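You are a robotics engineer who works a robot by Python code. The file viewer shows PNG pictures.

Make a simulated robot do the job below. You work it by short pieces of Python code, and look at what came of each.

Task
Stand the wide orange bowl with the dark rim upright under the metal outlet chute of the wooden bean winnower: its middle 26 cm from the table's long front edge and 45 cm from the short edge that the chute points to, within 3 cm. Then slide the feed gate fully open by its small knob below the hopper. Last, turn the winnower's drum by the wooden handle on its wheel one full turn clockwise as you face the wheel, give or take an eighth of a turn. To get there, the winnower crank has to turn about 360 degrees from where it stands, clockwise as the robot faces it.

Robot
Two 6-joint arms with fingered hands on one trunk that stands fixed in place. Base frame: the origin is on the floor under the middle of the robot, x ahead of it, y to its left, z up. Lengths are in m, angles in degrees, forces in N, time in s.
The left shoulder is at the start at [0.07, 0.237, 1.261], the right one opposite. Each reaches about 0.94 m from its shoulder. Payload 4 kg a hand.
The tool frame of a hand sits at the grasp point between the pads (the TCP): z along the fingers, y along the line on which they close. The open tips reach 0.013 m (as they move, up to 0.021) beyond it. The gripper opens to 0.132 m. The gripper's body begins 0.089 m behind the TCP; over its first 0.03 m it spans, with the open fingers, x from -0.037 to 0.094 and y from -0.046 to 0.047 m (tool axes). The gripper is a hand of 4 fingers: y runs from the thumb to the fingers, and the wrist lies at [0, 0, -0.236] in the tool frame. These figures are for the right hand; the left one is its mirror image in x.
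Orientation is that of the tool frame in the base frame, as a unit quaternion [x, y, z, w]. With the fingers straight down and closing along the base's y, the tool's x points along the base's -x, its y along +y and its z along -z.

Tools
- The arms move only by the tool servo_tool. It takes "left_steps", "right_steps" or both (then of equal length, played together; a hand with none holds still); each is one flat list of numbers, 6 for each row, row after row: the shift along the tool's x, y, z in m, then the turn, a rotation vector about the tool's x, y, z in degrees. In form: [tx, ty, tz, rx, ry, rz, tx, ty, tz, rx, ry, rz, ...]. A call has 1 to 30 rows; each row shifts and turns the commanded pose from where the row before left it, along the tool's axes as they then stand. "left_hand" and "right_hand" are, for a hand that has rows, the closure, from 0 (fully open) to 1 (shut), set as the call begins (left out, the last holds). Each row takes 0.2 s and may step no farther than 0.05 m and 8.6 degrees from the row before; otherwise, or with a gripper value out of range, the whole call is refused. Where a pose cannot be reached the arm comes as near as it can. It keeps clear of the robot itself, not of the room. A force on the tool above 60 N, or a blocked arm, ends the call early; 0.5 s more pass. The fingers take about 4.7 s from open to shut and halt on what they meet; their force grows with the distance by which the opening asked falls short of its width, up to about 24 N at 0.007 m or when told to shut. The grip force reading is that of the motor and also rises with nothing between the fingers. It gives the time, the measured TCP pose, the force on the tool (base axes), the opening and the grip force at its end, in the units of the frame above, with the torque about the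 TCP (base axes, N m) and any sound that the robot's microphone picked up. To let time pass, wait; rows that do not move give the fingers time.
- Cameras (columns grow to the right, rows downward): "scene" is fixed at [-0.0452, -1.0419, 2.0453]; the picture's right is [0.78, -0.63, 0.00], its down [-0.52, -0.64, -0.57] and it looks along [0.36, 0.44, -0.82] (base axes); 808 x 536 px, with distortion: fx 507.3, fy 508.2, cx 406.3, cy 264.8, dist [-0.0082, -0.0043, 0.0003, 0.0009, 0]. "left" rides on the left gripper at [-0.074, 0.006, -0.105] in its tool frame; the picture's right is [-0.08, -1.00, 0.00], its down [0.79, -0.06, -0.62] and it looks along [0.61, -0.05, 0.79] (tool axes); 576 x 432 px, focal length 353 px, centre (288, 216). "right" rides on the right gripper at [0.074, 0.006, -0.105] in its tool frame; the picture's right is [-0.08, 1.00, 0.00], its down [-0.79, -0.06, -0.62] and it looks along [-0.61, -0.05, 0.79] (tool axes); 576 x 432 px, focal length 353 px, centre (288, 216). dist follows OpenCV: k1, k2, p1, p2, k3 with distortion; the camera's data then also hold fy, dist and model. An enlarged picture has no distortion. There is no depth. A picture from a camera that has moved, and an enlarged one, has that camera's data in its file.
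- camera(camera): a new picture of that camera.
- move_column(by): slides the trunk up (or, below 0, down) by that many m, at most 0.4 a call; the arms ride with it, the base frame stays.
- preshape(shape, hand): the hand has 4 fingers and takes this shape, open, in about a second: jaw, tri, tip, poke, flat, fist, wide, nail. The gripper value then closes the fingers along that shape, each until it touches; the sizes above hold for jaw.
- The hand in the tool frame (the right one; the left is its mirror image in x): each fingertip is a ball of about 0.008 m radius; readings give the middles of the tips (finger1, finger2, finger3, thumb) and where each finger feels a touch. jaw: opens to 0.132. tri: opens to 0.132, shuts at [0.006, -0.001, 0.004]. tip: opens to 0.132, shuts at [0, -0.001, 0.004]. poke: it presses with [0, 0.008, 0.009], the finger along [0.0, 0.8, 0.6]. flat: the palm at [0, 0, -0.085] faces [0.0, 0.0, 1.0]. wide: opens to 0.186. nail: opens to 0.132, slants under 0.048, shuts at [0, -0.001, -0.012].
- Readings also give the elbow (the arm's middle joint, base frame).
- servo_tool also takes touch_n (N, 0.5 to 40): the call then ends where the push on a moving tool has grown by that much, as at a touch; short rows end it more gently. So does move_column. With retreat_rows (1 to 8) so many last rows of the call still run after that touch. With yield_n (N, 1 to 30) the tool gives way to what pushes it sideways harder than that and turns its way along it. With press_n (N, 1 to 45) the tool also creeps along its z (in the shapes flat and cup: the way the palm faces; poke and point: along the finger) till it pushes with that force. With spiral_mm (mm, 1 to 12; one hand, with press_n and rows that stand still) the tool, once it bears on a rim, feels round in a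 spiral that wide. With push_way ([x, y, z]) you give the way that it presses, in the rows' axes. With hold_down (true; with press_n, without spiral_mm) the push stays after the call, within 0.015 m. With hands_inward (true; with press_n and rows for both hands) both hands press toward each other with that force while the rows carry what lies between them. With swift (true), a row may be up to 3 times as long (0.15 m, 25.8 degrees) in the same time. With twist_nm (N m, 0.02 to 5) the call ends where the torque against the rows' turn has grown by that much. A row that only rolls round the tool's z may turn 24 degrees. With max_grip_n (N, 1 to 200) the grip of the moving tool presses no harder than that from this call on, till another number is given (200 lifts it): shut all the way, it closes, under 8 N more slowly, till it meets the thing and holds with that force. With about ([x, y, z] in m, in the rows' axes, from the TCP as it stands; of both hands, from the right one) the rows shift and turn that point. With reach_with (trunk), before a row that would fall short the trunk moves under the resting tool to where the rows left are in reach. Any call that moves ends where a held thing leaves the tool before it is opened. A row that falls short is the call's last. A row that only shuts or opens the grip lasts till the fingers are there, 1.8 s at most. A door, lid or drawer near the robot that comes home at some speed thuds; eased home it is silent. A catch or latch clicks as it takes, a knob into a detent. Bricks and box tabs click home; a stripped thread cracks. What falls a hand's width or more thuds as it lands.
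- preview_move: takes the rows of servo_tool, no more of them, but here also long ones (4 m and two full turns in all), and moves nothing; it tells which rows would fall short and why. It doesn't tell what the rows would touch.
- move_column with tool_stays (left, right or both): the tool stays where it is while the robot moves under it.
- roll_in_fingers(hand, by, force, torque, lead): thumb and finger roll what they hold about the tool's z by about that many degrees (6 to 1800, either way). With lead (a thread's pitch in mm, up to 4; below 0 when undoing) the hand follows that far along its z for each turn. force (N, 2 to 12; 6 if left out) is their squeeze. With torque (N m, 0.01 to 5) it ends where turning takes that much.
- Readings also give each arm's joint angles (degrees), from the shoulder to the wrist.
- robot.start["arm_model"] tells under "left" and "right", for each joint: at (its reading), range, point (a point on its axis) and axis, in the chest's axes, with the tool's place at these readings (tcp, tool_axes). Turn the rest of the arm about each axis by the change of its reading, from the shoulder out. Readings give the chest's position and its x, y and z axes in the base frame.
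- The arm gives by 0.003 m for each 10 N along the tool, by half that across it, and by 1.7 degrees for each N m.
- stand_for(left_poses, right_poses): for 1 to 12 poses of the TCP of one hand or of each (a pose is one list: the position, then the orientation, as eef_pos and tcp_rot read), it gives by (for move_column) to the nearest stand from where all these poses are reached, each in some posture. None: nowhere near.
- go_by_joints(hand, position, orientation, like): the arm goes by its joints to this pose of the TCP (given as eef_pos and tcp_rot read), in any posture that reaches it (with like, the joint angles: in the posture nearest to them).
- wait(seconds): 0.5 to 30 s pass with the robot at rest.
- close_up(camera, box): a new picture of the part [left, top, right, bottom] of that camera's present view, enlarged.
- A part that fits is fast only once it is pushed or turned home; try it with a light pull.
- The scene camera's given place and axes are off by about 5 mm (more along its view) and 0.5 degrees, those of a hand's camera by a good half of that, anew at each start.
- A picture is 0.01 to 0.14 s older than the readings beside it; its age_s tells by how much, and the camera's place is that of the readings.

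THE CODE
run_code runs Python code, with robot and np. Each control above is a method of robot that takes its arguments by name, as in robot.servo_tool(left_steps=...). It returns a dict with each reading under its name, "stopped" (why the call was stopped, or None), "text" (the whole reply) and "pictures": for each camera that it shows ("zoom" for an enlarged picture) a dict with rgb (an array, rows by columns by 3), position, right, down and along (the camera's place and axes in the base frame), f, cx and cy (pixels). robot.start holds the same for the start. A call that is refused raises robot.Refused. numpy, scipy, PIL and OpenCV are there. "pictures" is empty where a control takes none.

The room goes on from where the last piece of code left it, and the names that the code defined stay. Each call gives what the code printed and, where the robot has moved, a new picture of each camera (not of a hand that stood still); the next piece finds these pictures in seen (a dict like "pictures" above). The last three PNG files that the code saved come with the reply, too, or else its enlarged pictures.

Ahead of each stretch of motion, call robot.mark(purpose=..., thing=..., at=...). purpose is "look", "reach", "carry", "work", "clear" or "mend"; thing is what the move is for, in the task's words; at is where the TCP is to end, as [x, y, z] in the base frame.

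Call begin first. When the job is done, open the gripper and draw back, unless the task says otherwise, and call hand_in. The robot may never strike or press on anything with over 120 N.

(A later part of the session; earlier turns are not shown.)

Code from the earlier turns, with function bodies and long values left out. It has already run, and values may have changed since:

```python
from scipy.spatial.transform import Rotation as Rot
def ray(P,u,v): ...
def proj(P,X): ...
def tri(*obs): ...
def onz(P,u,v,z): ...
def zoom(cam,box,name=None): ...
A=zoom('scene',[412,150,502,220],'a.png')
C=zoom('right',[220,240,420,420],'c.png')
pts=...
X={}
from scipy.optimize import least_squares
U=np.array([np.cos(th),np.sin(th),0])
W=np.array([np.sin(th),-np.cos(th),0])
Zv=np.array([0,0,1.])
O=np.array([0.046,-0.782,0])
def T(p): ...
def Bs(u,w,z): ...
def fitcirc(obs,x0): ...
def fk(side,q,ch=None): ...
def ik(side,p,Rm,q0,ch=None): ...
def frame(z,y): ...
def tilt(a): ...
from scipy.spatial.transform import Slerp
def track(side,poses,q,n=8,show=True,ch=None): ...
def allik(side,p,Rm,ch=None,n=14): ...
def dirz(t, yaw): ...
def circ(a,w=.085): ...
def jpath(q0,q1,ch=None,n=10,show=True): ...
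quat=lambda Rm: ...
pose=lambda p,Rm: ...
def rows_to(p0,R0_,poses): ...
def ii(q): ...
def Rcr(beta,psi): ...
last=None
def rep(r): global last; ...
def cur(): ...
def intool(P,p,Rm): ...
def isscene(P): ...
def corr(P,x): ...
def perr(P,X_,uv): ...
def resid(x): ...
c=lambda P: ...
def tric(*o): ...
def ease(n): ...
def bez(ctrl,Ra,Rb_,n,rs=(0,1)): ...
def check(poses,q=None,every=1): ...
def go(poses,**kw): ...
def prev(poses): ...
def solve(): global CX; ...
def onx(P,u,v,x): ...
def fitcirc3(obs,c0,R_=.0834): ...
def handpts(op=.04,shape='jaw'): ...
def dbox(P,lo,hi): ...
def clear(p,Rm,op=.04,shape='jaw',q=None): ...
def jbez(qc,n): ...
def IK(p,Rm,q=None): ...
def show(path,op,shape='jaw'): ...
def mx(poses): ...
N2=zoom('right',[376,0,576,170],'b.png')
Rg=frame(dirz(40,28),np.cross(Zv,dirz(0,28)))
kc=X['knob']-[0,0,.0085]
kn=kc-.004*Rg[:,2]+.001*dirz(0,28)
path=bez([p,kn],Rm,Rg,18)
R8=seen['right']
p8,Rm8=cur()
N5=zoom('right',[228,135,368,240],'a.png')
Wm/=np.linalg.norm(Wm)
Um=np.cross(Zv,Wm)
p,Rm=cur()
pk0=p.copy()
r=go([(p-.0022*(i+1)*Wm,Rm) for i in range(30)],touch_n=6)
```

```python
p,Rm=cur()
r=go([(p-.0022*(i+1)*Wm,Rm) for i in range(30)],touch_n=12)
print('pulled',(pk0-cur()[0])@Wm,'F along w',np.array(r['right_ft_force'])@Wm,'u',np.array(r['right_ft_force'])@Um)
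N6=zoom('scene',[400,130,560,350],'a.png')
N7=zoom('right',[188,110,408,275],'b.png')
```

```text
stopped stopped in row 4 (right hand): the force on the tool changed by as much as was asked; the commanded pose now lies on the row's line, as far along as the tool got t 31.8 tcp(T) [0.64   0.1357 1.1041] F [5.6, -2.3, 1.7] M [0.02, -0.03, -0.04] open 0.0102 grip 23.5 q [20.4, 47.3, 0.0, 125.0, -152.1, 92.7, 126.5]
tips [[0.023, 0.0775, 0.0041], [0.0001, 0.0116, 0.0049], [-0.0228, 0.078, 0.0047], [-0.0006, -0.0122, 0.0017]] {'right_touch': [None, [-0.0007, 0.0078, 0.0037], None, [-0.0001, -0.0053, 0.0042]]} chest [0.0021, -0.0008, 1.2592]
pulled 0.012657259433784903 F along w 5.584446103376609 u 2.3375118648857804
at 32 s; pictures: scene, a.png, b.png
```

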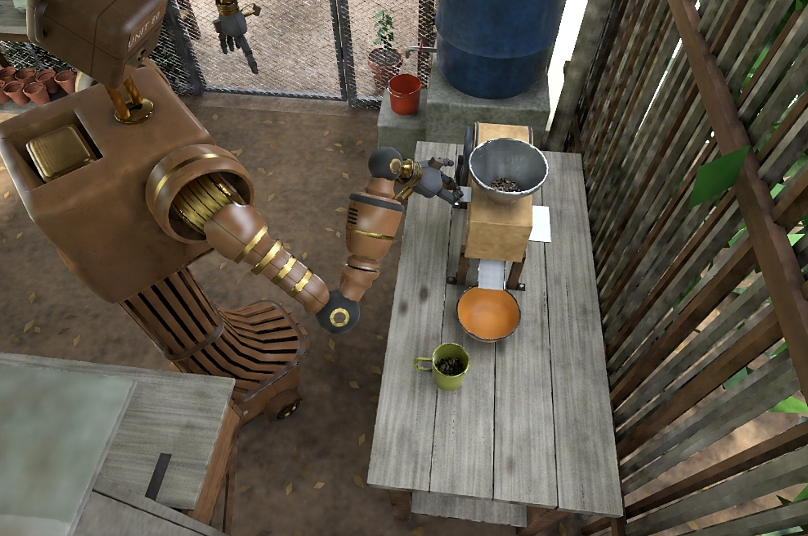

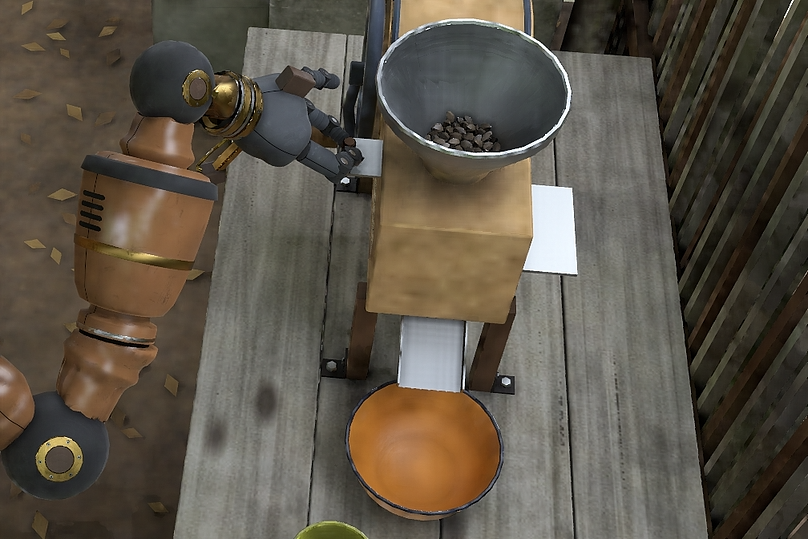

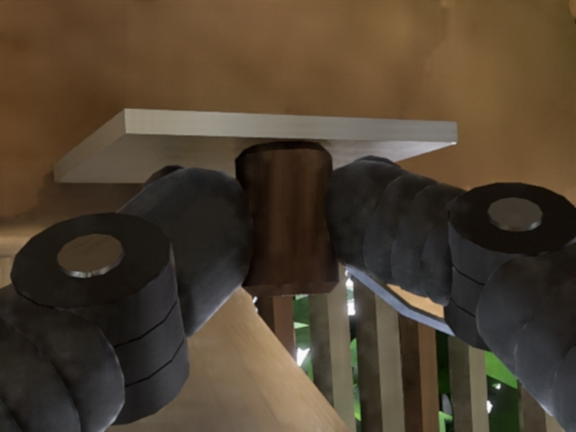

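```python
N8=zoom('scene',[412,150,502,220],'a.png')
N9=zoom('scene',[465,135,555,210],'b.png')
d=np.abs(N8['rgb'].astype(float)-A['rgb'].astype(float)).mean(2);print('beans diff',d[200:320,650:800].mean(),'ref',d[440:530,600:800].mean())
def onu(P,u,v,uu):
    o,d=ray(c(P),u,v);return o+d*(uu-(o-O)@U)/(d@U)
print('g1 now',T(onu(N7,125,134,.6169)),'g3',T(onu(N7,55,181,.6175)),'g2',T(onu(N7,457,143,.6665)))
print('g1 before',T(onu(N5,32,101,.6169)),'g2',T(onu(N5,555,119,.6665)))
```

```text
beans diff 2.670907407407407 ref 5.2808518518518515
g1 now [0.6169 0.1377 1.0901] g3 [0.6175 0.1831 1.0895] g2 [0.6665 0.1338 1.091 ]
g1 before [0.6169 0.1464 1.0905] g2 [0.6665 0.1444 1.0911]
at 32 s; pictures: a.png, b.png
```

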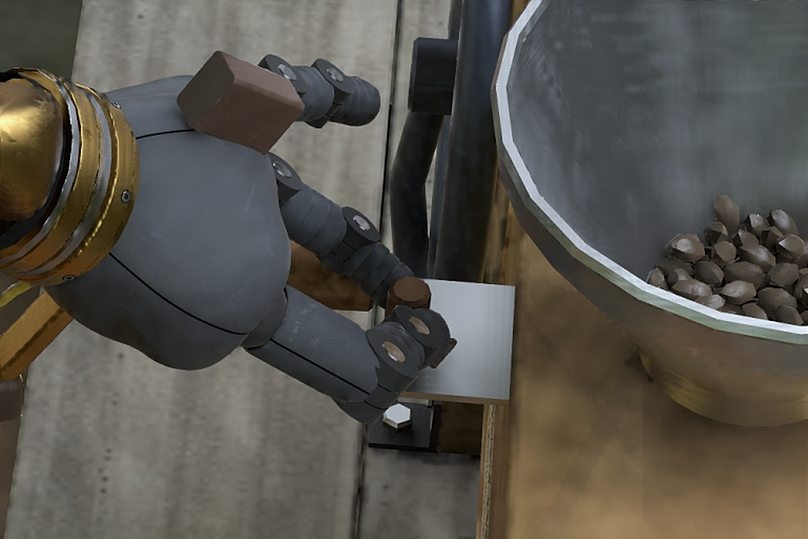

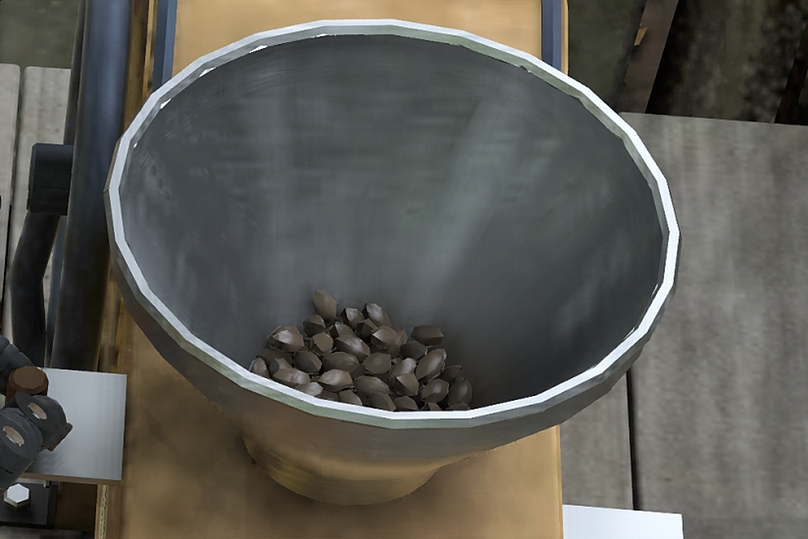

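```python
gate_out=.012
for nm,px,k in (('end',74,'hend'),('base',60,'hbase')):print(nm,px/A['f']*((X[k]-A['position'])@A['along']))
hub=X['hub'].copy();RAD=.11;WG=.08
def cpos(a,w=WG,rad=None):
    a=np.radians(a);return hub+(w-T(hub)[1])*Wm+(RAD if rad is None else rad)*(Um*np.sin(a)-Zv*np.cos(a))
for beta,psi in ((55,45),(55,60),(60,40),(60,50),(60,60),(65,40),(65,50),(65,60),(70,50)):
    q=np.array([20,20,0,100,-150,70,150.]);Q=[];E_=[];cl=[]
    for a in range(0,360,30):
        q,e=ik('right',cpos(a),Rcr(beta,psi),q);Q.append(q);E_.append(e);cl+=list(clear(cpos(a),Rcr(beta,psi),.027,'jaw',q).items())
    Q=np.array(Q)
    print(beta,psi,ii(Q.min(0)),ii(Q.max(0)),round(max(E_),4),robot.stand_for(right_poses=[pose(cpos(a),Rcr(beta,psi)) for a in range(0,360,30)])['by'],min(cl,key=lambda a:a[1]))
```

```text
end 0.02915315512253576
base 0.02361516329614701
55 45 [7, 2, 93, -164, 62, 145] [38, 31, 126, -157, 96, 168] 0.0496 0.0 ('wheel', 0.024)
55 60 [0, 1, 95, -164, 46, 150] [31, 35, 126, -155, 80, 172] 0.0289 0.0 ('wheel', 0.024)
60 40 [11, 2, 91, -164, 70, 144] [42, 32, 123, -152, 102, 164] 0.0436 0.0 ('wheel', 0.024)
60 50 [5, 1, 94, -164, 60, 147] [37, 39, 124, -146, 93, 172] 0.0281 0.0 ('wheel', 0.024)
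60 60 [0, 0, 95, -164, 48, 150] [32, 43, 123, -142, 81, 172] 0.0206 0.0 ('wheel', 0.024)
65 40 [12, 2, 89, -164, 74, 144] [44, 35, 120, -144, 104, 164] 0.0299 0.0 ('wheel', 0.023)
65 50 [6, 1, 93, -164, 63, 147] [39, 43, 122, -137, 93, 171] 0.0138 0.0 ('wheel', 0.023)
65 60 [0, 0, 94, -164, 48, 149] [33, 48, 121, -131, 80, 172] 0.0133 0.0 ('wheel', 0.023)
70 50 [7, 1, 91, -164, 64, 146] [40, 46, 119, -129, 94, 169] 0.0 0.0 ('wheel', 0.023)
at 32 s; pictures: scene
```

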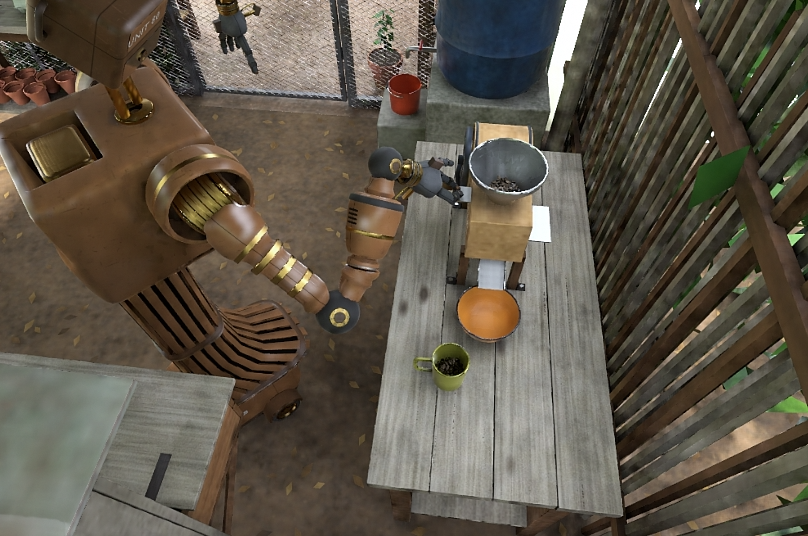

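```python
for beta,psi in ((70,55),(70,60),(73,50),(73,55),(73,60),(76,50),(76,55),(76,60),(80,50)):
    q=np.array([20,20,0,100,-150,70,150.]);Q=[];E_=[];cl=[]
    for a in range(0,360,15):
        q,e=ik('right',cpos(a),Rcr(beta,psi),q);Q.append(q);E_.append(e);cl+=list(clear(cpos(a),Rcr(beta,psi),.027,'jaw',q).items())
    Q=np.array(Q);m={k:min(v for kk,v in cl if kk==k) for k in('gate','knob','hop','wheel')}
    print(beta,psi,ii(Q.min(0)),ii(Q.max(0)),round(max(E_),4),robot.stand_for(right_poses=[pose(cpos(a),Rcr(beta,psi)) for a in range(0,360,30)])['by'],m,ii(Q[0]))
```

```text
70 55 [4, 2, 92, -160, 55, 146] [37, 50, 120, -126, 87, 172] 0.0 0.0 {'gate': 0.033, 'knob': 0.038, 'hop': 0.06, 'wheel': 0.023} [14, 16, 100, -146, 59, 148]
70 60 [1, 3, 93, -156, 47, 145] [35, 53, 119, -124, 81, 172] 0.0031 0.0 {'gate': 0.035, 'knob': 0.039, 'hop': 0.061, 'wheel': 0.023} [12, 17, 100, -141, 52, 147]
73 50 [8, 2, 90, -160, 64, 145] [41, 47, 118, -124, 94, 167] 0.0 0.0 {'gate': 0.027, 'knob': 0.03, 'hop': 0.053, 'wheel': 0.023} [17, 16, 99, -146, 66, 147]
73 55 [5, 4, 91, -156, 55, 144] [38, 51, 118, -121, 87, 169] 0.0 0.0 {'gate': 0.027, 'knob': 0.032, 'hop': 0.053, 'wheel': 0.023} [15, 18, 99, -141, 60, 146]
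73 60 [2, 5, 91, -152, 47, 143] [36, 54, 118, -119, 81, 170] 0.0 0.0 {'gate': 0.028, 'knob': 0.033, 'hop': 0.054, 'wheel': 0.023} [13, 19, 98, -136, 54, 144]
76 50 [9, 4, 88, -155, 65, 144] [42, 48, 116, -119, 94, 165] 0.0 0.0 {'gate': 0.02, 'knob': 0.023, 'hop': 0.046, 'wheel': 0.022} [18, 17, 97, -142, 68, 145]
76 55 [6, 5, 89, -151, 56, 143] [39, 52, 116, -116, 88, 166] 0.0 0.0 {'gate': 0.02, 'knob': 0.026, 'hop': 0.046, 'wheel': 0.022} [16, 19, 97, -137, 61, 144]
76 60 [3, 6, 90, -147, 47, 141] [37, 55, 116, -113, 81, 167] 0.0 0.0 {'gate': 0.021, 'knob': 0.027, 'hop': 0.048, 'wheel': 0.022} [14, 20, 97, -131, 55, 142]
80 50 [11, 5, 86, -150, 66, 142] [43, 49, 113, -114, 94, 162] 0.0 0.0 {'gate': 0.012, 'knob': 0.015, 'hop': 0.037, 'wheel': 0.013} [20, 19, 95, -136, 69, 143]
at 32 s; pictures: scene
```

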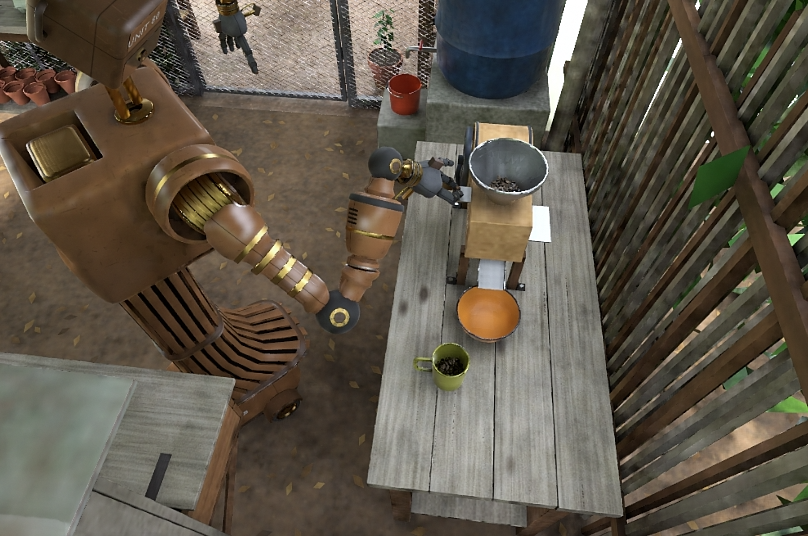

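```python
Rc=Rcr(73,54)
def hpt(w):
    a,b=X['hend'],X['hbase'];s=(w-T(a)[1])/(T(b)[1]-T(a)[1]);return a+s*(b-a)
ph=hpt(WG)-.003*Rc[:,2];pph=ph-.075*Rc[:,2]
p,Rm=cur();q0=IK(p,Rm);q3=IK(pph,Rc,np.array([15,18,0,99,-141,60,146.]))
path=bez([p,p-.07*dirz(12,20),Bs(.70,.04,1.04),pph],Rm,Rc,15,rs=(.1,1))
show(path,.032,'tip');tx=prev(path);print(mx(path));print(clear(pph,Rc,.132))
```

```text
[0.639 0.133 1.105] [20, 47, 126, -152, 93, 127] [('gate', 0.002), ('knob', 0.005), ('box', 0.021)]
[0.637 0.127 1.106] [20, 48, 127, -152, 94, 128] [('gate', 0.003), ('knob', 0.007), ('box', 0.028)]
[0.636 0.117 1.106] [19, 49, 129, -151, 94, 130] [('gate', 0.003), ('knob', 0.008), ('box', 0.037)]
[0.637 0.105 1.104] [18, 52, 130, -147, 93, 136] [('gate', 0.007), ('knob', 0.012), ('box', 0.049)]
[0.641 0.093 1.098] [16, 55, 131, -142, 90, 143] [('gate', 0.018), ('knob', 0.02), ('box', 0.062)]
[0.65  0.081 1.089] [14, 56, 131, -139, 87, 149] [('gate', 0.031), ('knob', 0.033), ('wheel', 0.069)]
[0.662 0.07  1.076] [13, 54, 131, -138, 84, 154] [('gate', 0.046), ('knob', 0.047), ('wheel', 0.07)]
[0.678 0.062 1.059] [11, 51, 130, -138, 81, 157] [('gate', 0.064), ('knob', 0.065), ('wheel', 0.071)]
[0.696 0.056 1.04 ] [10, 47, 128, -138, 78, 159] [('wheel', 0.068), ('knob', 0.075), ('gate', 0.077)]
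[0.714 0.053 1.021] [9, 42, 125, -138, 75, 159] [('knob', 0.067), ('gate', 0.068), ('wheel', 0.068)]
[0.731 0.053 1.002] [8, 38, 122, -138, 71, 159] [('gate', 0.062), ('knob', 0.062), ('wheel', 0.07)]
[0.746 0.053 0.986] [8, 35, 119, -138, 68, 159] [('gate', 0.06), ('knob', 0.061), ('wheel', 0.064)]
[0.758 0.055 0.973] [8, 32, 116, -137, 65, 158] [('wheel', 0.058), ('gate', 0.063), ('knob', 0.065)]
[0.765 0.057 0.965] [8, 31, 114, -136, 64, 158] [('wheel', 0.053), ('gate', 0.067), ('knob', 0.069)]
[0.768 0.057 0.962] [8, 30, 114, -136, 63, 157] [('wheel', 0.052), ('gate', 0.069), ('knob', 0.071)]
every row is in reach
right fingertips at the last pose, as now bent (base frame): [[0.656, -0.232, 1.019], [0.641, -0.278, 0.968], [0.679, -0.271, 1.026], [0.628, -0.289, 0.951]]
(np.float64(0.026884733601328606), np.float64(6.821169196146464))
{'box': 0.087, 'chute': 0.179, 'leg': 0.122, 'gate': 0.069, 'knob': 0.071, 'hop': 0.148, 'wheel': 0.046, 'table': 0.091}
at 32 s; pictures: scene
```

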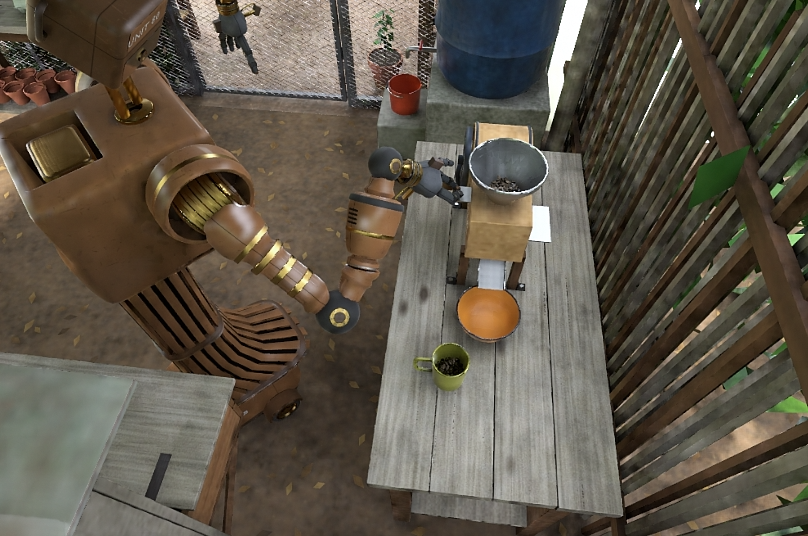

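```python
robot.mark(purpose='clear',thing='feed gate knob',at=cur()[0].tolist())
r=robot.servo_tool(right_steps=[0]*6,right_hand=0.74);rep(r)
p,Rm=cur()
path=bez([p,p-.07*dirz(25,22),Bs(.70,.04,1.04),pph],Rm,Rc,15,rs=(.1,1))
tx=prev(path)
if r['right_opening']>.028 and 'short by' not in tx:
    robot.mark(purpose='reach',thing='wooden crank handle',at=ph.tolist())
    r=go(path)
    if r['stopped'] is None:
        r=robot.preshape(shape='jaw',hand='right');rep(r)
P1=zoom('scene',[412,150,502,220],'a.png')
```

```text
stopped None t 34.2 tcp(T) [0.6398 0.1356 1.1043] F [0.5, -0.3, -0.3] M [0.02, -0.01, 0.01] open 0.0352 grip 0.0 q [20.5, 47.2, 0.0, 124.7, -152.1, 92.8, 126.1]
tips [[0.0237, 0.1006, -0.0115], [-0.0005, 0.0255, 0.005], [-0.0237, 0.0999, -0.0096], [0.0001, -0.0264, 0.0034]] {'left_mean force': [-0.06, 0.03, -0.05], 'right_mean force': [0.76, 0.1, 0.62]} chest [0.0009, -0.001, 1.2613]
every row is in reach
right fingertips at the last pose, as now bent (base frame): [[0.655, -0.227, 1.045], [0.647, -0.272, 0.98], [0.678, -0.266, 1.053], [0.624, -0.294, 0.939]]
stopped None t 37.5 tcp(T) [0.7686 0.0564 0.963 ] F [-0.1, 0.4, 0.4] M [0.01, -0.02, -0.02] open 0.0352 grip 0.0 q [8.1, 30.3, 0.0, 113.4, -135.6, 62.9, 157.9]
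tips [[0.0233, 0.1021, -0.012], [-0.0005, 0.0255, 0.005], [-0.0237, 0.0999, -0.0096], [0.0001, -0.0264, 0.0034]] {} chest [0.0009, -0.0011, 1.2613]
stopped None t 38.4 tcp(T) [0.7685 0.0563 0.9634] F [-0.1, -0.2, -0.8] M [0.01, -0.01, -0.01] open 0.1318 grip 0.0 q [8.1, 30.3, 0.0, 113.5, -135.6, 63.0, 157.9]
tips [[0.0229, 0.075, 0.0049], [-0.0002, 0.0709, 0.0062], [-0.0225, 0.0716, 0.008], [0.0, -0.071, 0.0051]] {} chest [0.0009, -0.0011, 1.2613]
at 38 s; pictures: scene, right, a.png
```

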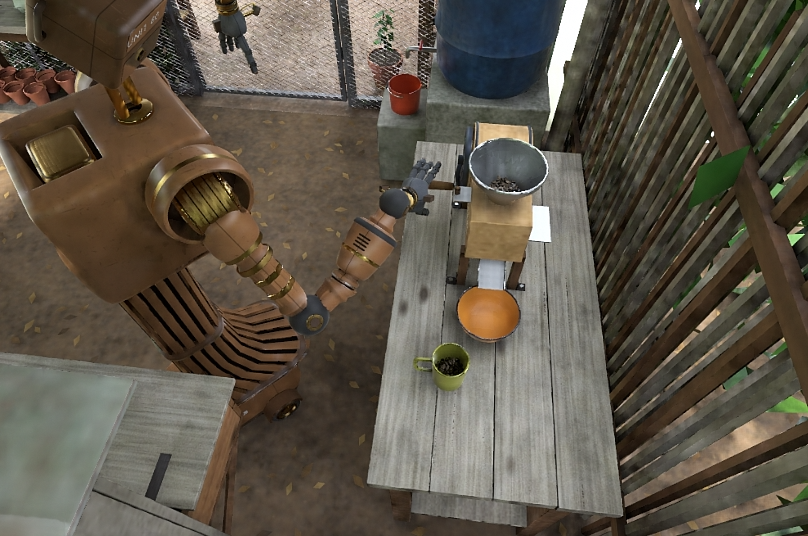

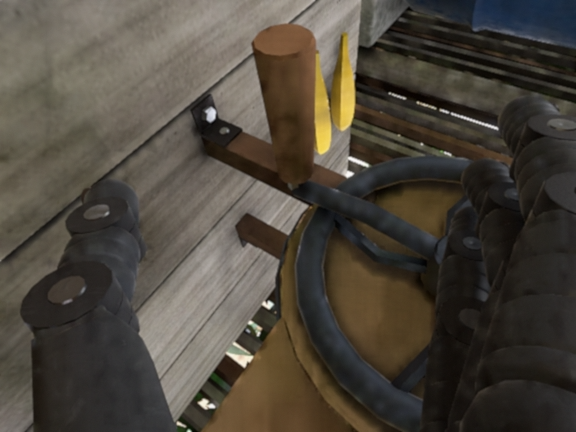

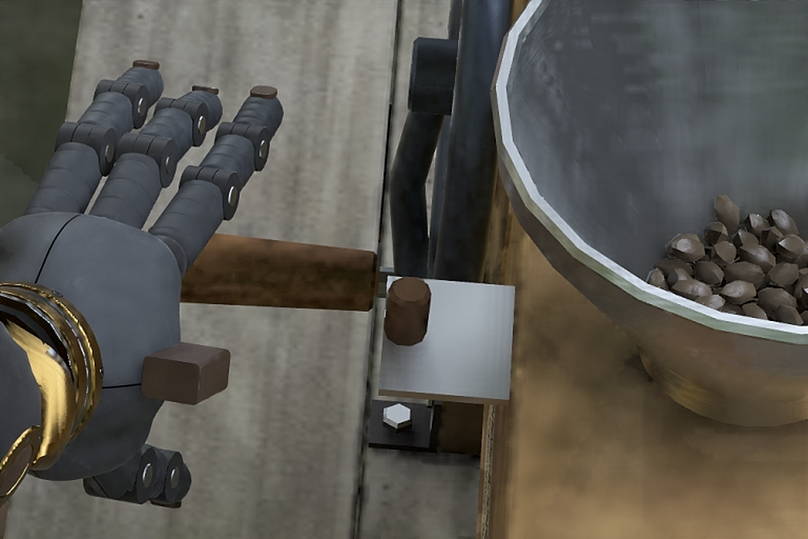

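```python
R9=seen['right'];p9,Rm9=cur()
P2=zoom('right',[170,10,430,205],'a.png')
for k in ('hend','hbase','boltB'):print(k,proj(c(P2),X[k]))
print('hub',proj(c(R9),X['hub']))
```

```text
hend [264.5391  84.41  ]
hbase [285.4319 366.1964]
boltB [ 96.454  240.6439]
hub [465.315  256.7269]
at 38 s; pictures: a.png
```

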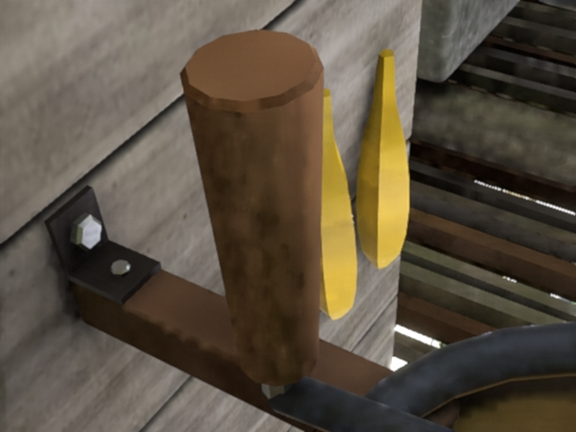

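```python
for k,o in {'hend':(P2,252,65),'hbase':(P2,276,358),'boltB':(P2,90,232)}.items():pts[k]=tuple(pts[k])+(o,)
solve()
wobs=[(R9,[(460,169),(415,167),(375,177),(322,218),(310,270),(325,332),(365,383),(410,411)]),(N2,[(179,10),(186,130),(232,250),(310,335),(410,368),(490,332),(533,240),(535,130),(500,20)]),(C,[(322,140),(293,170),(293,230),(322,305),(375,362),(425,378),(455,345),(455,280),(425,215)])]
def res(x):
    n=Wm+x[4]*Um+x[5]*Zv;n/=np.linalg.norm(n);r=[x[4]*.05,x[5]*.05]
    e1=np.cross(n,Zv);e1/=np.linalg.norm(e1);e2=np.cross(n,e1)
    for P,l in wobs:
        for u,v in l:
            o,d=ray(c(P),u,v);q=o+d*((x[:3]-o)@n)/(d@n);rad=(q-x[:3])/np.linalg.norm(q-x[:3]);tn=np.cross(n,rad);m=np.cross(tn,d);m/=np.linalg.norm(m)
            r.append((np.linalg.norm(q-x[:3])-x[3])*abs(m@rad))
    return r
s=least_squares(res,np.r_[X['hub']+.02*W,.1,0,0]);print('wheel',T(s.x[:3]),s.x[3:],np.abs(s.fun).max())
for k in ('hend','hbase'):
    d=X[k]-X['hub'];print(k,d@Um,d[2],np.hypot(d@Um,d[2]))
g2=T(X['boltB'])-T(X['boltA']);print('skew',g2[1]/g2[0],g2[2]/g2[0])
```

```text
[-0.0033 -0.002   0.0068] [-0.2418 -0.2737 -0.3001] [-0.0025 -0.0003  0.0011] [ 0.1867 -0.1057 -0.1267] 1.5901333927381147 17.310262472104455
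boltA [0.5695 0.1479 0.8054] [0.0006, 0.0011, 0.0007, 0.0009, 0.0004]
boltB [0.86   0.1459 0.8061] [0.0007, 0.0006, 0.0007]
hend [0.8316 0.0409 0.9137] [0.0004, 0.0011, 0.0007]
hbase [0.8326 0.1313 0.9124] [0.0011, 0.0004, 0.0008]
knob [0.6417 0.1511 1.1106] [0.0005, 0.0009, 0.0004]
gap [1.1461 0.1311 0.8007] [0.0006, 0.0006]
hub [0.8317 0.1355 1.025 ] [0.0002, 0.0008, 0.0008]
g1 [0.6175 0.1446 1.0897] [0.0003, 0.0007, 0.0005]
g2 [0.6672 0.1443 1.0899] [0.0003, 0.0004, 0.0001]
g3 [0.6181 0.1748 1.0895] [0.0004, 0.001, 0.0008]
g4 [0.6682 0.1742 1.0895] [0.0002, 0.0009, 0.0008]
ch1 [0.4795 0.2169 0.9227] [0.0006, 0.0006]
ch2 [0.4798 0.2855 0.9228] [0.0004, 0.0004]
boxtop [0.5506 0.1773 1.0932] [0.0011, 0.0011]
boxbot [0.5495 0.1773 0.9502] [0.0003, 0.0003]
bowl [0.4263 0.141  0.8633] 0.08351124287199797
wheel [0.8322 0.1579 1.0242] [ 0.0849  0.0093 -0.0212] 0.002213533049180928
hend 0.0006730722434637405 -0.11127605995657985 0.11127809553414039
hbase 0.0009594718517652884 -0.1126163589503687 0.11262044614310768
skew -0.006876616132588152 0.0024300350041878836
at 38 s; pictures: none, as the robot has not moved
```

```python
hub=Bs(.8321,.1355,1.0247);RAD=.1118;WG=.078
ph=cpos(0,WG)-.002*Rc[:,2]
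p,Rm=cur();path=bez([p,ph],Rm,Rc,14)
robot.mark(purpose='reach',thing='wooden crank handle',at=ph.tolist())
go(path,right_hand=0.62)
```

```text
stopped None t 41.6 tcp(T) [0.8284 0.0756 0.9125] F [0.7, 1.3, -0.3] M [-0.01, 0.01, 0.01] open 0.0502 grip 0.0 q [14.6, 17.1, 0.0, 99.3, -142.0, 60.9, 145.9]
tips [[0.0234, 0.0334, 0.0051], [0.0002, 0.0335, 0.0055], [-0.0229, 0.0331, 0.0053], [0.0001, -0.0347, 0.003]] {} chest [0.0009, -0.0011, 1.2613]
at 42 s; pictures: scene, right
```

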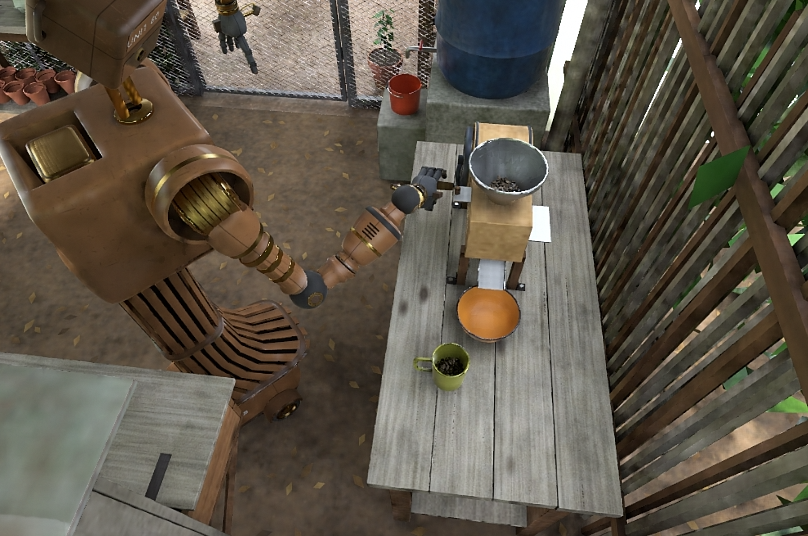

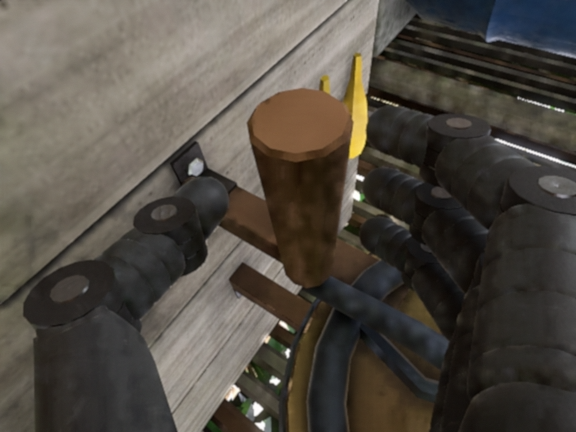

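```python
R10=seen['right'];p10,Rm10=cur()
print('hend px',proj(c(R10),X['hend']),'seen (301,121)','handle in tool',Rm10.T@(hpt(WG)-p10))
r=robot.servo_tool(right_steps=[0]*6,right_hand=1.0,max_grip_n=18);rep(r)
p,Rm=cur();offc=p-cpos(0,WG);Rh=Rm.copy()
tx=prev([(cpos(a,WG)+offc,Rh) for a in range(12,361,12)])
```

```text
hend px [301.0901 118.3519] seen (301,121) handle in tool [-0.0015  0.0027  0.0031]
stopped None t 43.9 tcp(T) [0.8294 0.076  0.9113] F [0.9, 0.8, 0.4] M [0.01, -0.06, -0.01] open 0.0217 grip 17.8 q [14.6, 17.1, 0.0, 99.2, -142.0, 60.8, 145.8]
tips [[0.0233, 0.0149, 0.0047], [0.0, 0.0201, 0.005], [-0.0234, 0.0205, 0.0034], [0.0009, -0.0173, 0.0024]] {'left_mean force': [-0.32, -0.19, -0.07], 'right_mean force': [0.22, 0.19, 0.32], 'right_touch': [[0.0225, 0.0111, 0.0008], [0.0, 0.0138, 0.0028], [-0.0224, 0.0146, 0.0034], [-0.0005, -0.0102, 0.0]]} chest [0.0013, -0.0011, 1.2613]
every row is in reach
right fingertips at the last pose, as now bent (base frame): [[0.689, -0.229, 0.918], [0.703, -0.246, 0.926], [0.714, -0.266, 0.931], [0.686, -0.262, 0.897]]
at 44 s; pictures: scene, right
```

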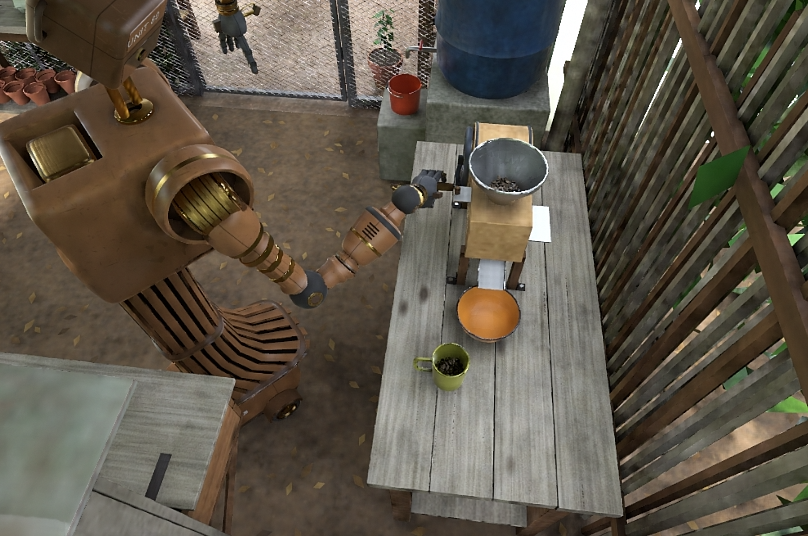

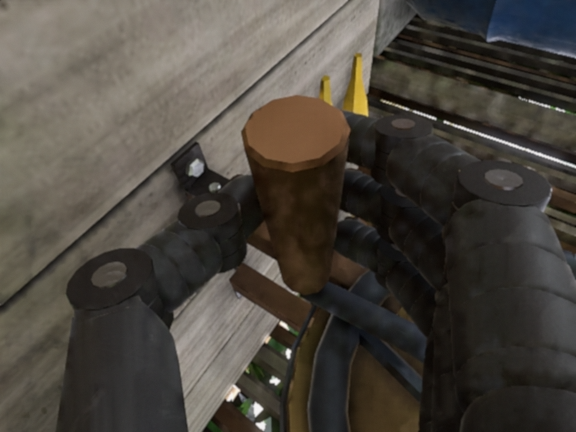

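```python
def angle_from(P,u,v):
    s=least_squares(lambda a:proj(c(P),cpos(a[0],.041))-[u,v],[ang]);return s.x[0],s.fun
ang=0.
a_ref,_=angle_from(R10,301,121);a0,e=angle_from(seen['right'],297,130);print(a_ref,a0,e)
p,Rm=cur();offc=p-cpos(a0,WG);ang=a0
def frep(a):
    F=np.array(last['right_ft_force']);a_=np.radians(a);er=Um*np.sin(a_)-Zv*np.cos(a_);et=Um*np.cos(a_)+Zv*np.sin(a_)
    d=cur()[0]-offc-cpos(a,WG)
    print('angle',round(a,1),'F rad/tan/ax',np.round([F@er,F@et,F@Wm],1),'pos err mm',np.round(np.array([d@er,d@et,d@Wm])*1e3,1))
cmd=(p.copy(),Rh.copy())
def turn(steps):
    global ang,cmd
    A_=ang+np.cumsum(steps);poses=[(cpos(a,WG)+offc,Rh) for a in A_]
    r=robot.servo_tool(right_steps=rows_to(*cmd,poses));rep(r);ang=A_[-1];cmd=poses[-1];frep(ang);return r
robot.mark(purpose='work',thing='wooden crank handle',at=(cpos(360,WG)+offc).tolist())
r=turn([2,4]+[6]*13+[4,2])
P3=zoom('scene',[380,110,530,240],'a.png')
```

```text
-0.00610168806767414 -0.9012529472923096 [-5.379  -4.9817]
stopped None t 47.8 tcp(T) [0.9491 0.0766 1.0249] F [12.3, 8.3, -2.7] M [-0.08, -0.03, 0.04] open 0.0136 grip 18.3 q [34.7, 2.4, 0.0, 91.1, -156.8, 72.9, 147.7]
tips [[0.0232, 0.0064, 0.0018], [0.0001, 0.0126, 0.0042], [-0.0233, 0.0179, 0.0055], [0.0007, -0.01, 0.0009]] {'right_touch': [[0.0221, 0.0142, -0.0108], [-0.0009, 0.0137, -0.0044], [-0.023, 0.0135, 0.002], [-0.0005, -0.0061, -0.0049]]} chest [0.0027, 0.0011, 1.26]
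angle 89.1 F rad/tan/ax [14.6 -2.5  2.8] pos err mm [6.2 3.7 1.6]
at 48 s; pictures: scene, right, a.png
```

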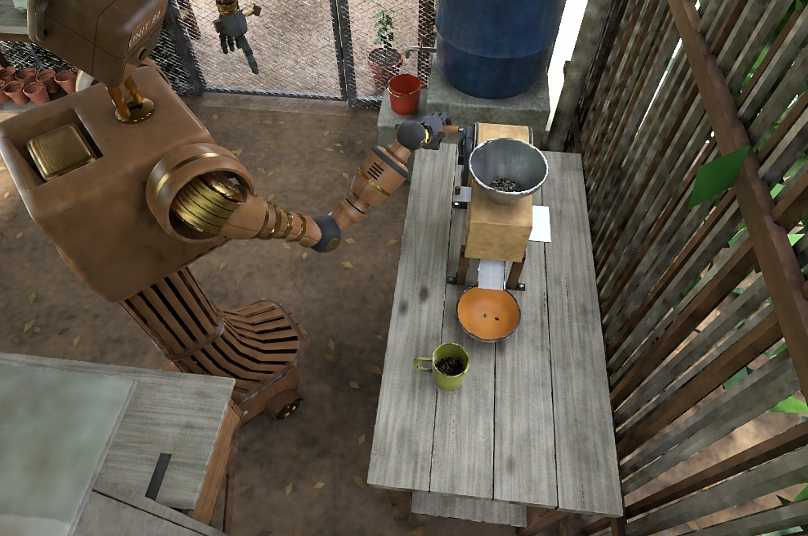

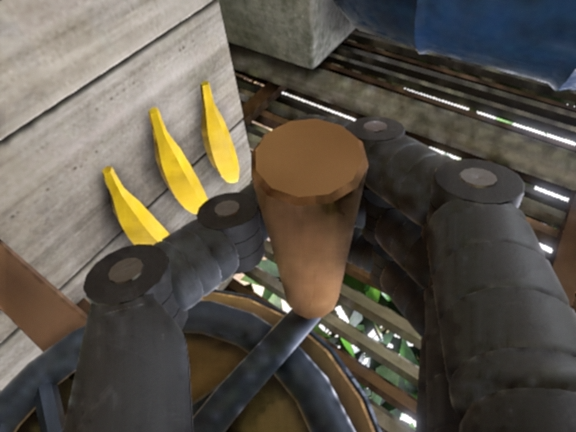

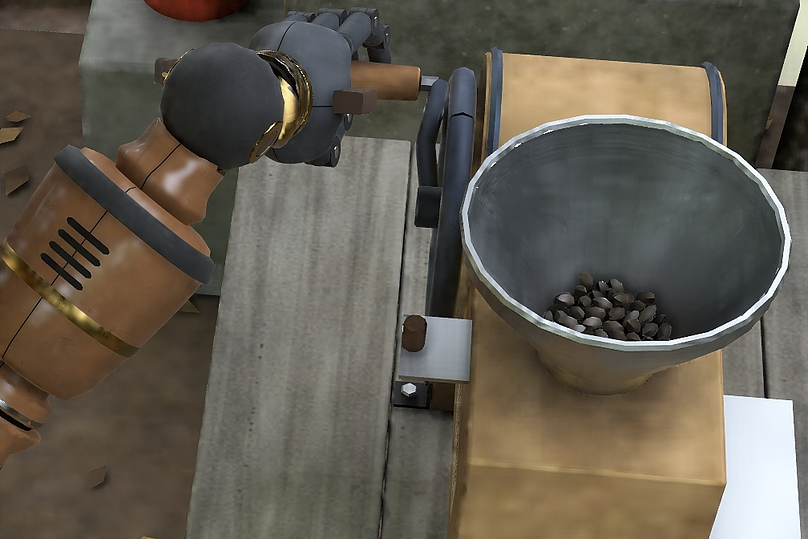

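```python
def onw(P,u,v,w):
    o,d=ray(c(P),u,v);q=cpos(0,w);return o+d*((q-o)@Wm)/(d@Wm)
def polar(q):
    d=q-hub;return float(np.degrees(np.arctan2(d@Um,-d[2]))%360),float(np.hypot(d@Um,d[2]))
R11=seen['right'];p,Rm=cur()
h_=onw(R11,311,157,.041);print('hand cam',polar(h_),'scene',polar(onw(P3,420,83,.1313)))
hg=h_+(WG-.041)*Wm;print('handle in tool',Rm.T@(hg-p),'was',-Rh.T@offc,'rot err',np.degrees(Rot.from_matrix(Rh.T@Rm).as_rotvec()))
P4=zoom('scene',[440,255,560,350],'a.png')
```

```text
hand cam (96.14181112452276, 0.11077706001422784) scene (90.34422379224308, 0.12483235192822668)
handle in tool [-0.0042  0.0051 -0.0121] was [-0.0021  0.0016  0.0001] rot err [-0.374   0.0366 -0.2862]
at 48 s; pictures: a.png
```

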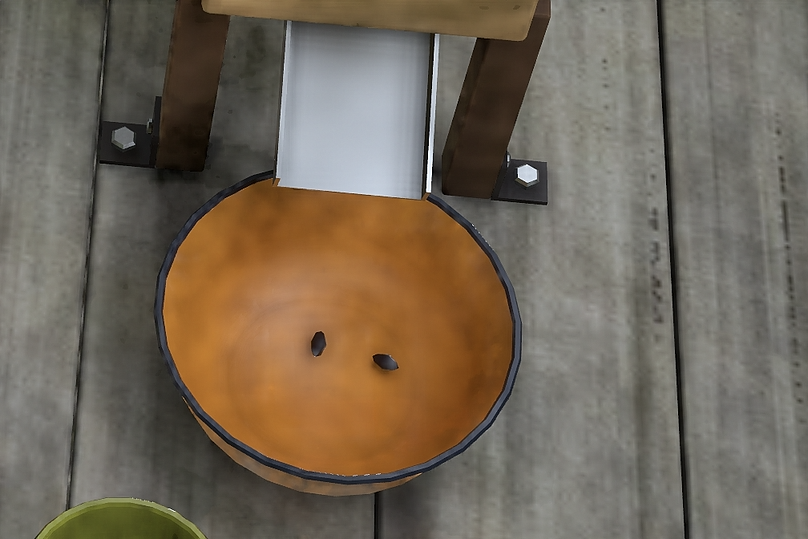

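```python
ang=95.5;newoff=p-cpos(ang,WG);newoff-=Wm*((newoff-offc)@Wm);offc=newoff
steps=[3,5]+[7]*18+[5,3]
tx=prev([(cpos(a,WG)+offc,Rh) for a in np.arange(105,366,10)])
if 'short by' not in tx:
    r=turn(steps)
P3=zoom('scene',[380,110,530,240],'a.png')
```

```text
every row is in reach
right fingertips at the last pose, as now bent (base frame): [[0.69, -0.223, 0.901], [0.706, -0.239, 0.909], [0.72, -0.257, 0.917], [0.694, -0.25, 0.893]]
stopped stopped in row 10 (right hand): the held thing left the tool; the commanded pose is now the measured one t 50.6 tcp(T) [0.8825 0.0781 1.1144] F [-2.2, 0.1, -6.5] M [0.06, -0.18, 0.0] open 0.0 grip 18.4 q [37.6, 11.4, 0.0, 103.3, -149.2, 86.0, 155.7]
tips [[0.0231, -0.0056, 0.0014], [0.0002, 0.0093, 0.0052], [-0.0231, 0.001, 0.002], [-0.0003, -0.0024, 0.0011]] {'right_touch': [None, None, None, [-0.0015, -0.0088, -0.0209]]} chest [0.002, -0.0013, 1.2608]
angle 237.5 F rad/tan/ax [-2.2  6.3 -1.6] pos err mm [ -95.6 -108.5    2.5]
at 51 s; pictures: scene, right, a.png
```

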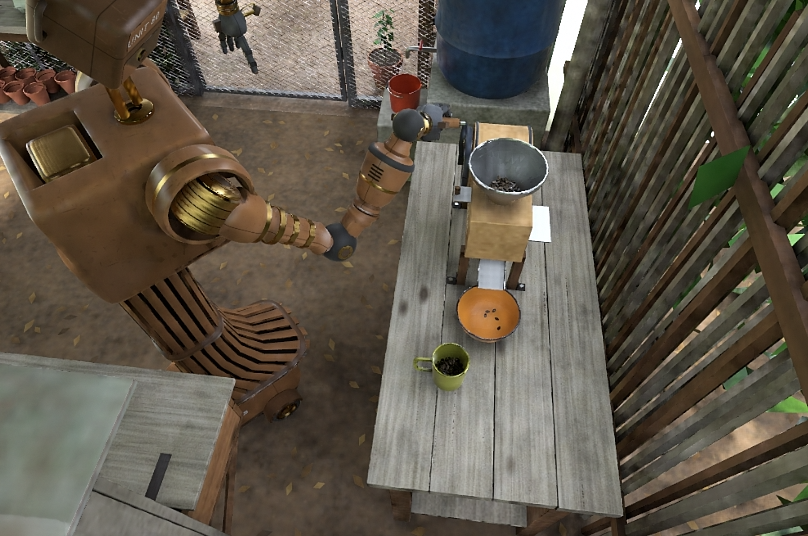

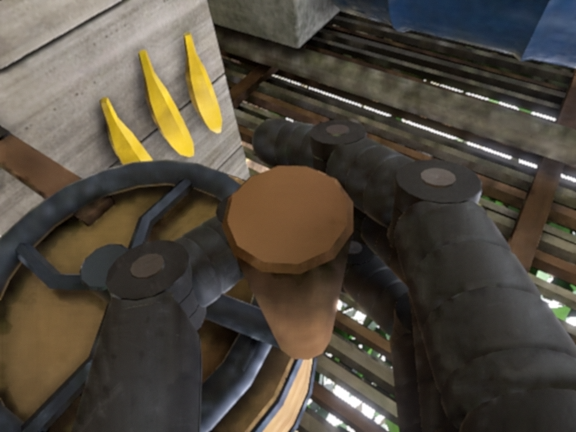

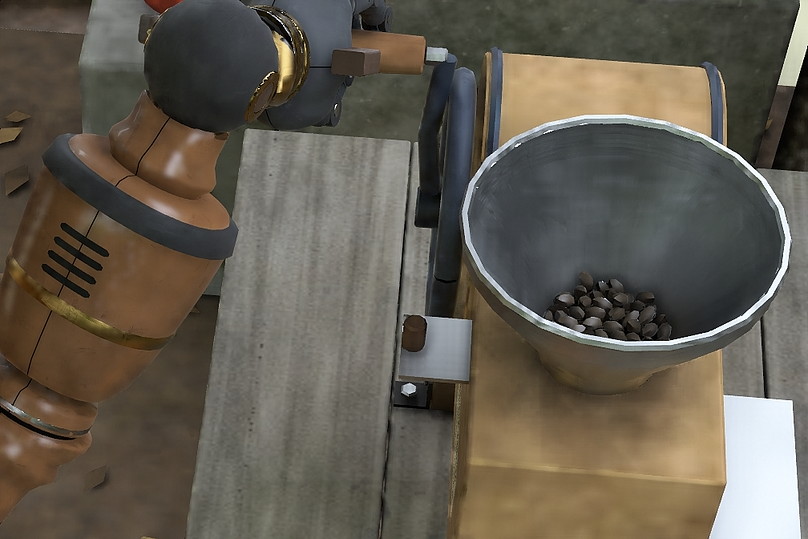

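```python
R12=seen['right'];p,Rm=cur()
h_=onw(R12,290,214,.041);print('hand cam',polar(h_),'hub',T(onw(R12,106,266,.1355)))
ang=polar(h_)[0];hg=cpos(ang,WG);print('handle in tool',Rm.T@(hg-p))
off0=p-hg
def ringoff(Rr,depth,wt):
    z=Rr[:,2];return depth*(z-Wm*(z@Wm))+(wt-WG)*Wm
off1=ringoff(Rh,.04,.083)
steps=[3,6]+[8]*25+[6,3]
A_=ang+np.cumsum(steps)*(362-ang)/sum(steps);sl=Slerp([0,1],Rot.from_matrix([Rm,Rh]))
path=[]
for i,a in enumerate(A_):
    s=min(1,(a-ang)/70);s=s*s*(3-2*s);path.append((cpos(a,WG)+off0+(off1-off0)*s,sl(s).as_matrix()))
show(path,0.);tx=prev(path);print(mx(path))
```

```text
hand cam (166.12689101091252, 0.10924642281751332) hub [0.8315 0.1355 1.0232]
handle in tool [-0.0086  0.0014 -0.0293]
[0.877 0.078 1.116] [37, 12, 104, -148, 86, 156] [('wheel', 0.025), ('box', 0.072), ('hop', 0.093)]
[0.867 0.078 1.117] [36, 14, 105, -147, 86, 157] [('wheel', 0.025), ('box', 0.072), ('hop', 0.087)]
[0.854 0.079 1.117] [35, 17, 107, -145, 86, 158] [('wheel', 0.025), ('box', 0.071), ('hop', 0.08)]
[0.841 0.08  1.116] [34, 19, 109, -142, 86, 159] [('wheel', 0.024), ('box', 0.07), ('hop', 0.073)]
[0.828 0.08  1.112] [33, 22, 110, -140, 85, 160] [('wheel', 0.023), ('box', 0.068), ('hop', 0.068)]
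[0.816 0.081 1.107] [31, 24, 111, -138, 84, 161] [('wheel', 0.022), ('hop', 0.064), ('box', 0.066)]
[0.804 0.082 1.1  ] [29, 27, 112, -136, 82, 162] [('wheel', 0.022), ('hop', 0.062), ('box', 0.064)]
[0.794 0.083 1.092] [27, 30, 113, -134, 80, 162] [('wheel', 0.021), ('knob', 0.053), ('gate', 0.058)]
[0.784 0.083 1.082] [24, 32, 114, -132, 78, 163] [('wheel', 0.02), ('knob', 0.043), ('gate', 0.05)]
[0.775 0.083 1.072] [22, 34, 114, -131, 75, 163] [('wheel', 0.02), ('knob', 0.034), ('gate', 0.044)]
[0.767 0.084 1.06 ] [19, 36, 114, -130, 73, 163] [('wheel', 0.02), ('knob', 0.027), ('gate', 0.037)]
[0.76  0.084 1.048] [17, 38, 115, -129, 70, 163] [('wheel', 0.02), ('knob', 0.023), ('gate', 0.03)]
[0.755 0.084 1.034] [15, 39, 114, -129, 68, 163] [('wheel', 0.02), ('knob', 0.023), ('gate', 0.024)]
[0.752 0.084 1.021] [13, 39, 114, -129, 66, 162] [('wheel', 0.02), ('gate', 0.023), ('knob', 0.023)]
[0.751 0.084 1.007] [12, 38, 113, -129, 64, 161] [('wheel', 0.02), ('gate', 0.024), ('knob', 0.025)]
[0.751 0.084 0.993] [10, 37, 112, -129, 63, 159] [('wheel', 0.02), ('gate', 0.029), ('knob', 0.031)]
[0.753 0.084 0.979] [10, 36, 111, -130, 61, 158] [('wheel', 0.02), ('gate', 0.037), ('knob', 0.039)]
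[0.757 0.084 0.965] [9, 34, 110, -131, 61, 156] [('wheel', 0.02), ('gate', 0.047), ('knob', 0.049)]
[0.762 0.084 0.952] [9, 32, 109, -132, 60, 154] [('wheel', 0.02), ('gate', 0.057), ('knob', 0.06)]
[0.769 0.083 0.94 ] [9, 30, 107, -134, 60, 152] [('wheel', 0.02), ('box', 0.061), ('gate', 0.064)]
[0.778 0.083 0.929] [10, 27, 105, -135, 59, 151] [('wheel', 0.02), ('box', 0.061), ('gate', 0.073)]
[0.788 0.083 0.919] [10, 25, 103, -136, 59, 149] [('wheel', 0.02), ('box', 0.062), ('gate', 0.078)]
[0.799 0.083 0.91 ] [11, 22, 101, -138, 59, 147] [('wheel', 0.02), ('box', 0.064), ('gate', 0.08)]
[0.811 0.083 0.903] [12, 20, 99, -139, 59, 146] [('wheel', 0.02), ('box', 0.066), ('table', 0.081)]
[0.823 0.083 0.897] [14, 18, 97, -141, 59, 144] [('wheel', 0.021), ('box', 0.067), ('table', 0.075)]
[0.837 0.083 0.893] [15, 16, 96, -142, 59, 143] [('wheel', 0.021), ('box', 0.067), ('table', 0.071)]
[0.851 0.083 0.891] [16, 13, 94, -144, 58, 142] [('wheel', 0.021), ('box', 0.067), ('table', 0.069)]
[0.861 0.083 0.89 ] [18, 12, 92, -145, 58, 142] [('wheel', 0.021), ('box', 0.068), ('table', 0.068)]
[0.866 0.083 0.89 ] [18, 11, 92, -146, 58, 142] [('wheel', 0.021), ('box', 0.068), ('table', 0.068)]
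every row is in reach
right fingertips at the last pose, as now bent (base frame): [[0.707, -0.215, 0.883], [0.728, -0.228, 0.896], [0.734, -0.251, 0.896], [0.72, -0.234, 0.889]]
(np.float64(0.014016598746371449), np.float64(0.10191469971081689))
at 51 s; pictures: scene
```

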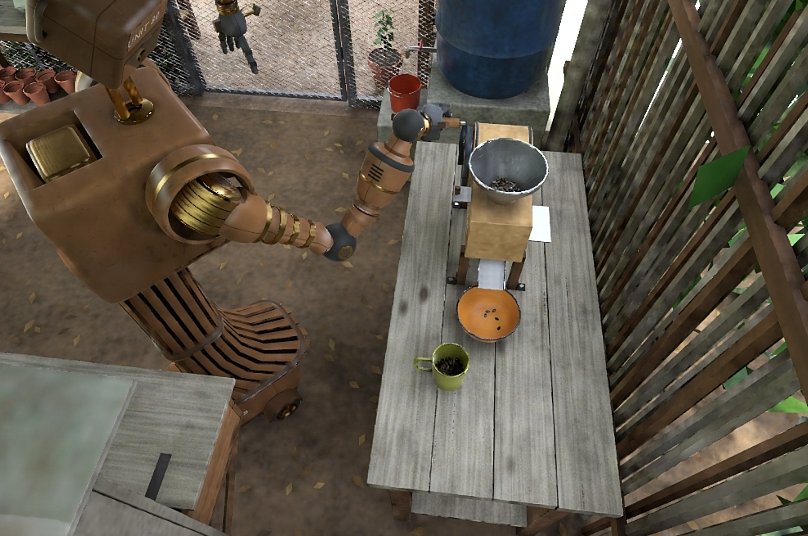

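```python
RAD=.1105;hub=Bs(.832,.1355,1.024)
steps=[3,6]+[8]*26+[6,3]
A_=ang+np.cumsum(steps)*(372-ang)/sum(steps);off0=p-cpos(ang,WG)
path=[]
for i,a in enumerate(A_):
    s=min(1,(a-ang)/70);s=s*s*(3-2*s);path.append((cpos(a,WG)+off0+(off1-off0)*s,sl(s).as_matrix()))
tx=prev(path)
if 'short by' not in tx:
    robot.mark(purpose='work',thing='wooden crank handle',at=path[-1][0].tolist())
    r=go(path)
P3=zoom('scene',[380,110,530,240],'a.png')
```

```text
every row is in reach
right fingertips at the last pose, as now bent (base frame): [[0.721, -0.202, 0.886], [0.741, -0.214, 0.899], [0.747, -0.238, 0.899], [0.733, -0.22, 0.892]]
stopped None t 57.1 tcp(T) [0.8858 0.0836 0.8937] F [-1.6, -1.2, -5.3] M [0.21, -0.36, -0.04] open 0.0 grip 2.6 q [20.4, 9.3, 0.0, 89.2, -147.1, 58.1, 141.0]
tips [[0.0234, 0.001, 0.0051], [-0.0005, 0.0088, 0.0068], [-0.0228, 0.0068, 0.0049], [-0.0006, -0.0048, 0.0029]] {'right_touch': [None, None, None, [0.0012, -0.0255, -0.061]]} chest [0.002, -0.0013, 1.2608]
at 57 s; pictures: scene, right, a.png
```

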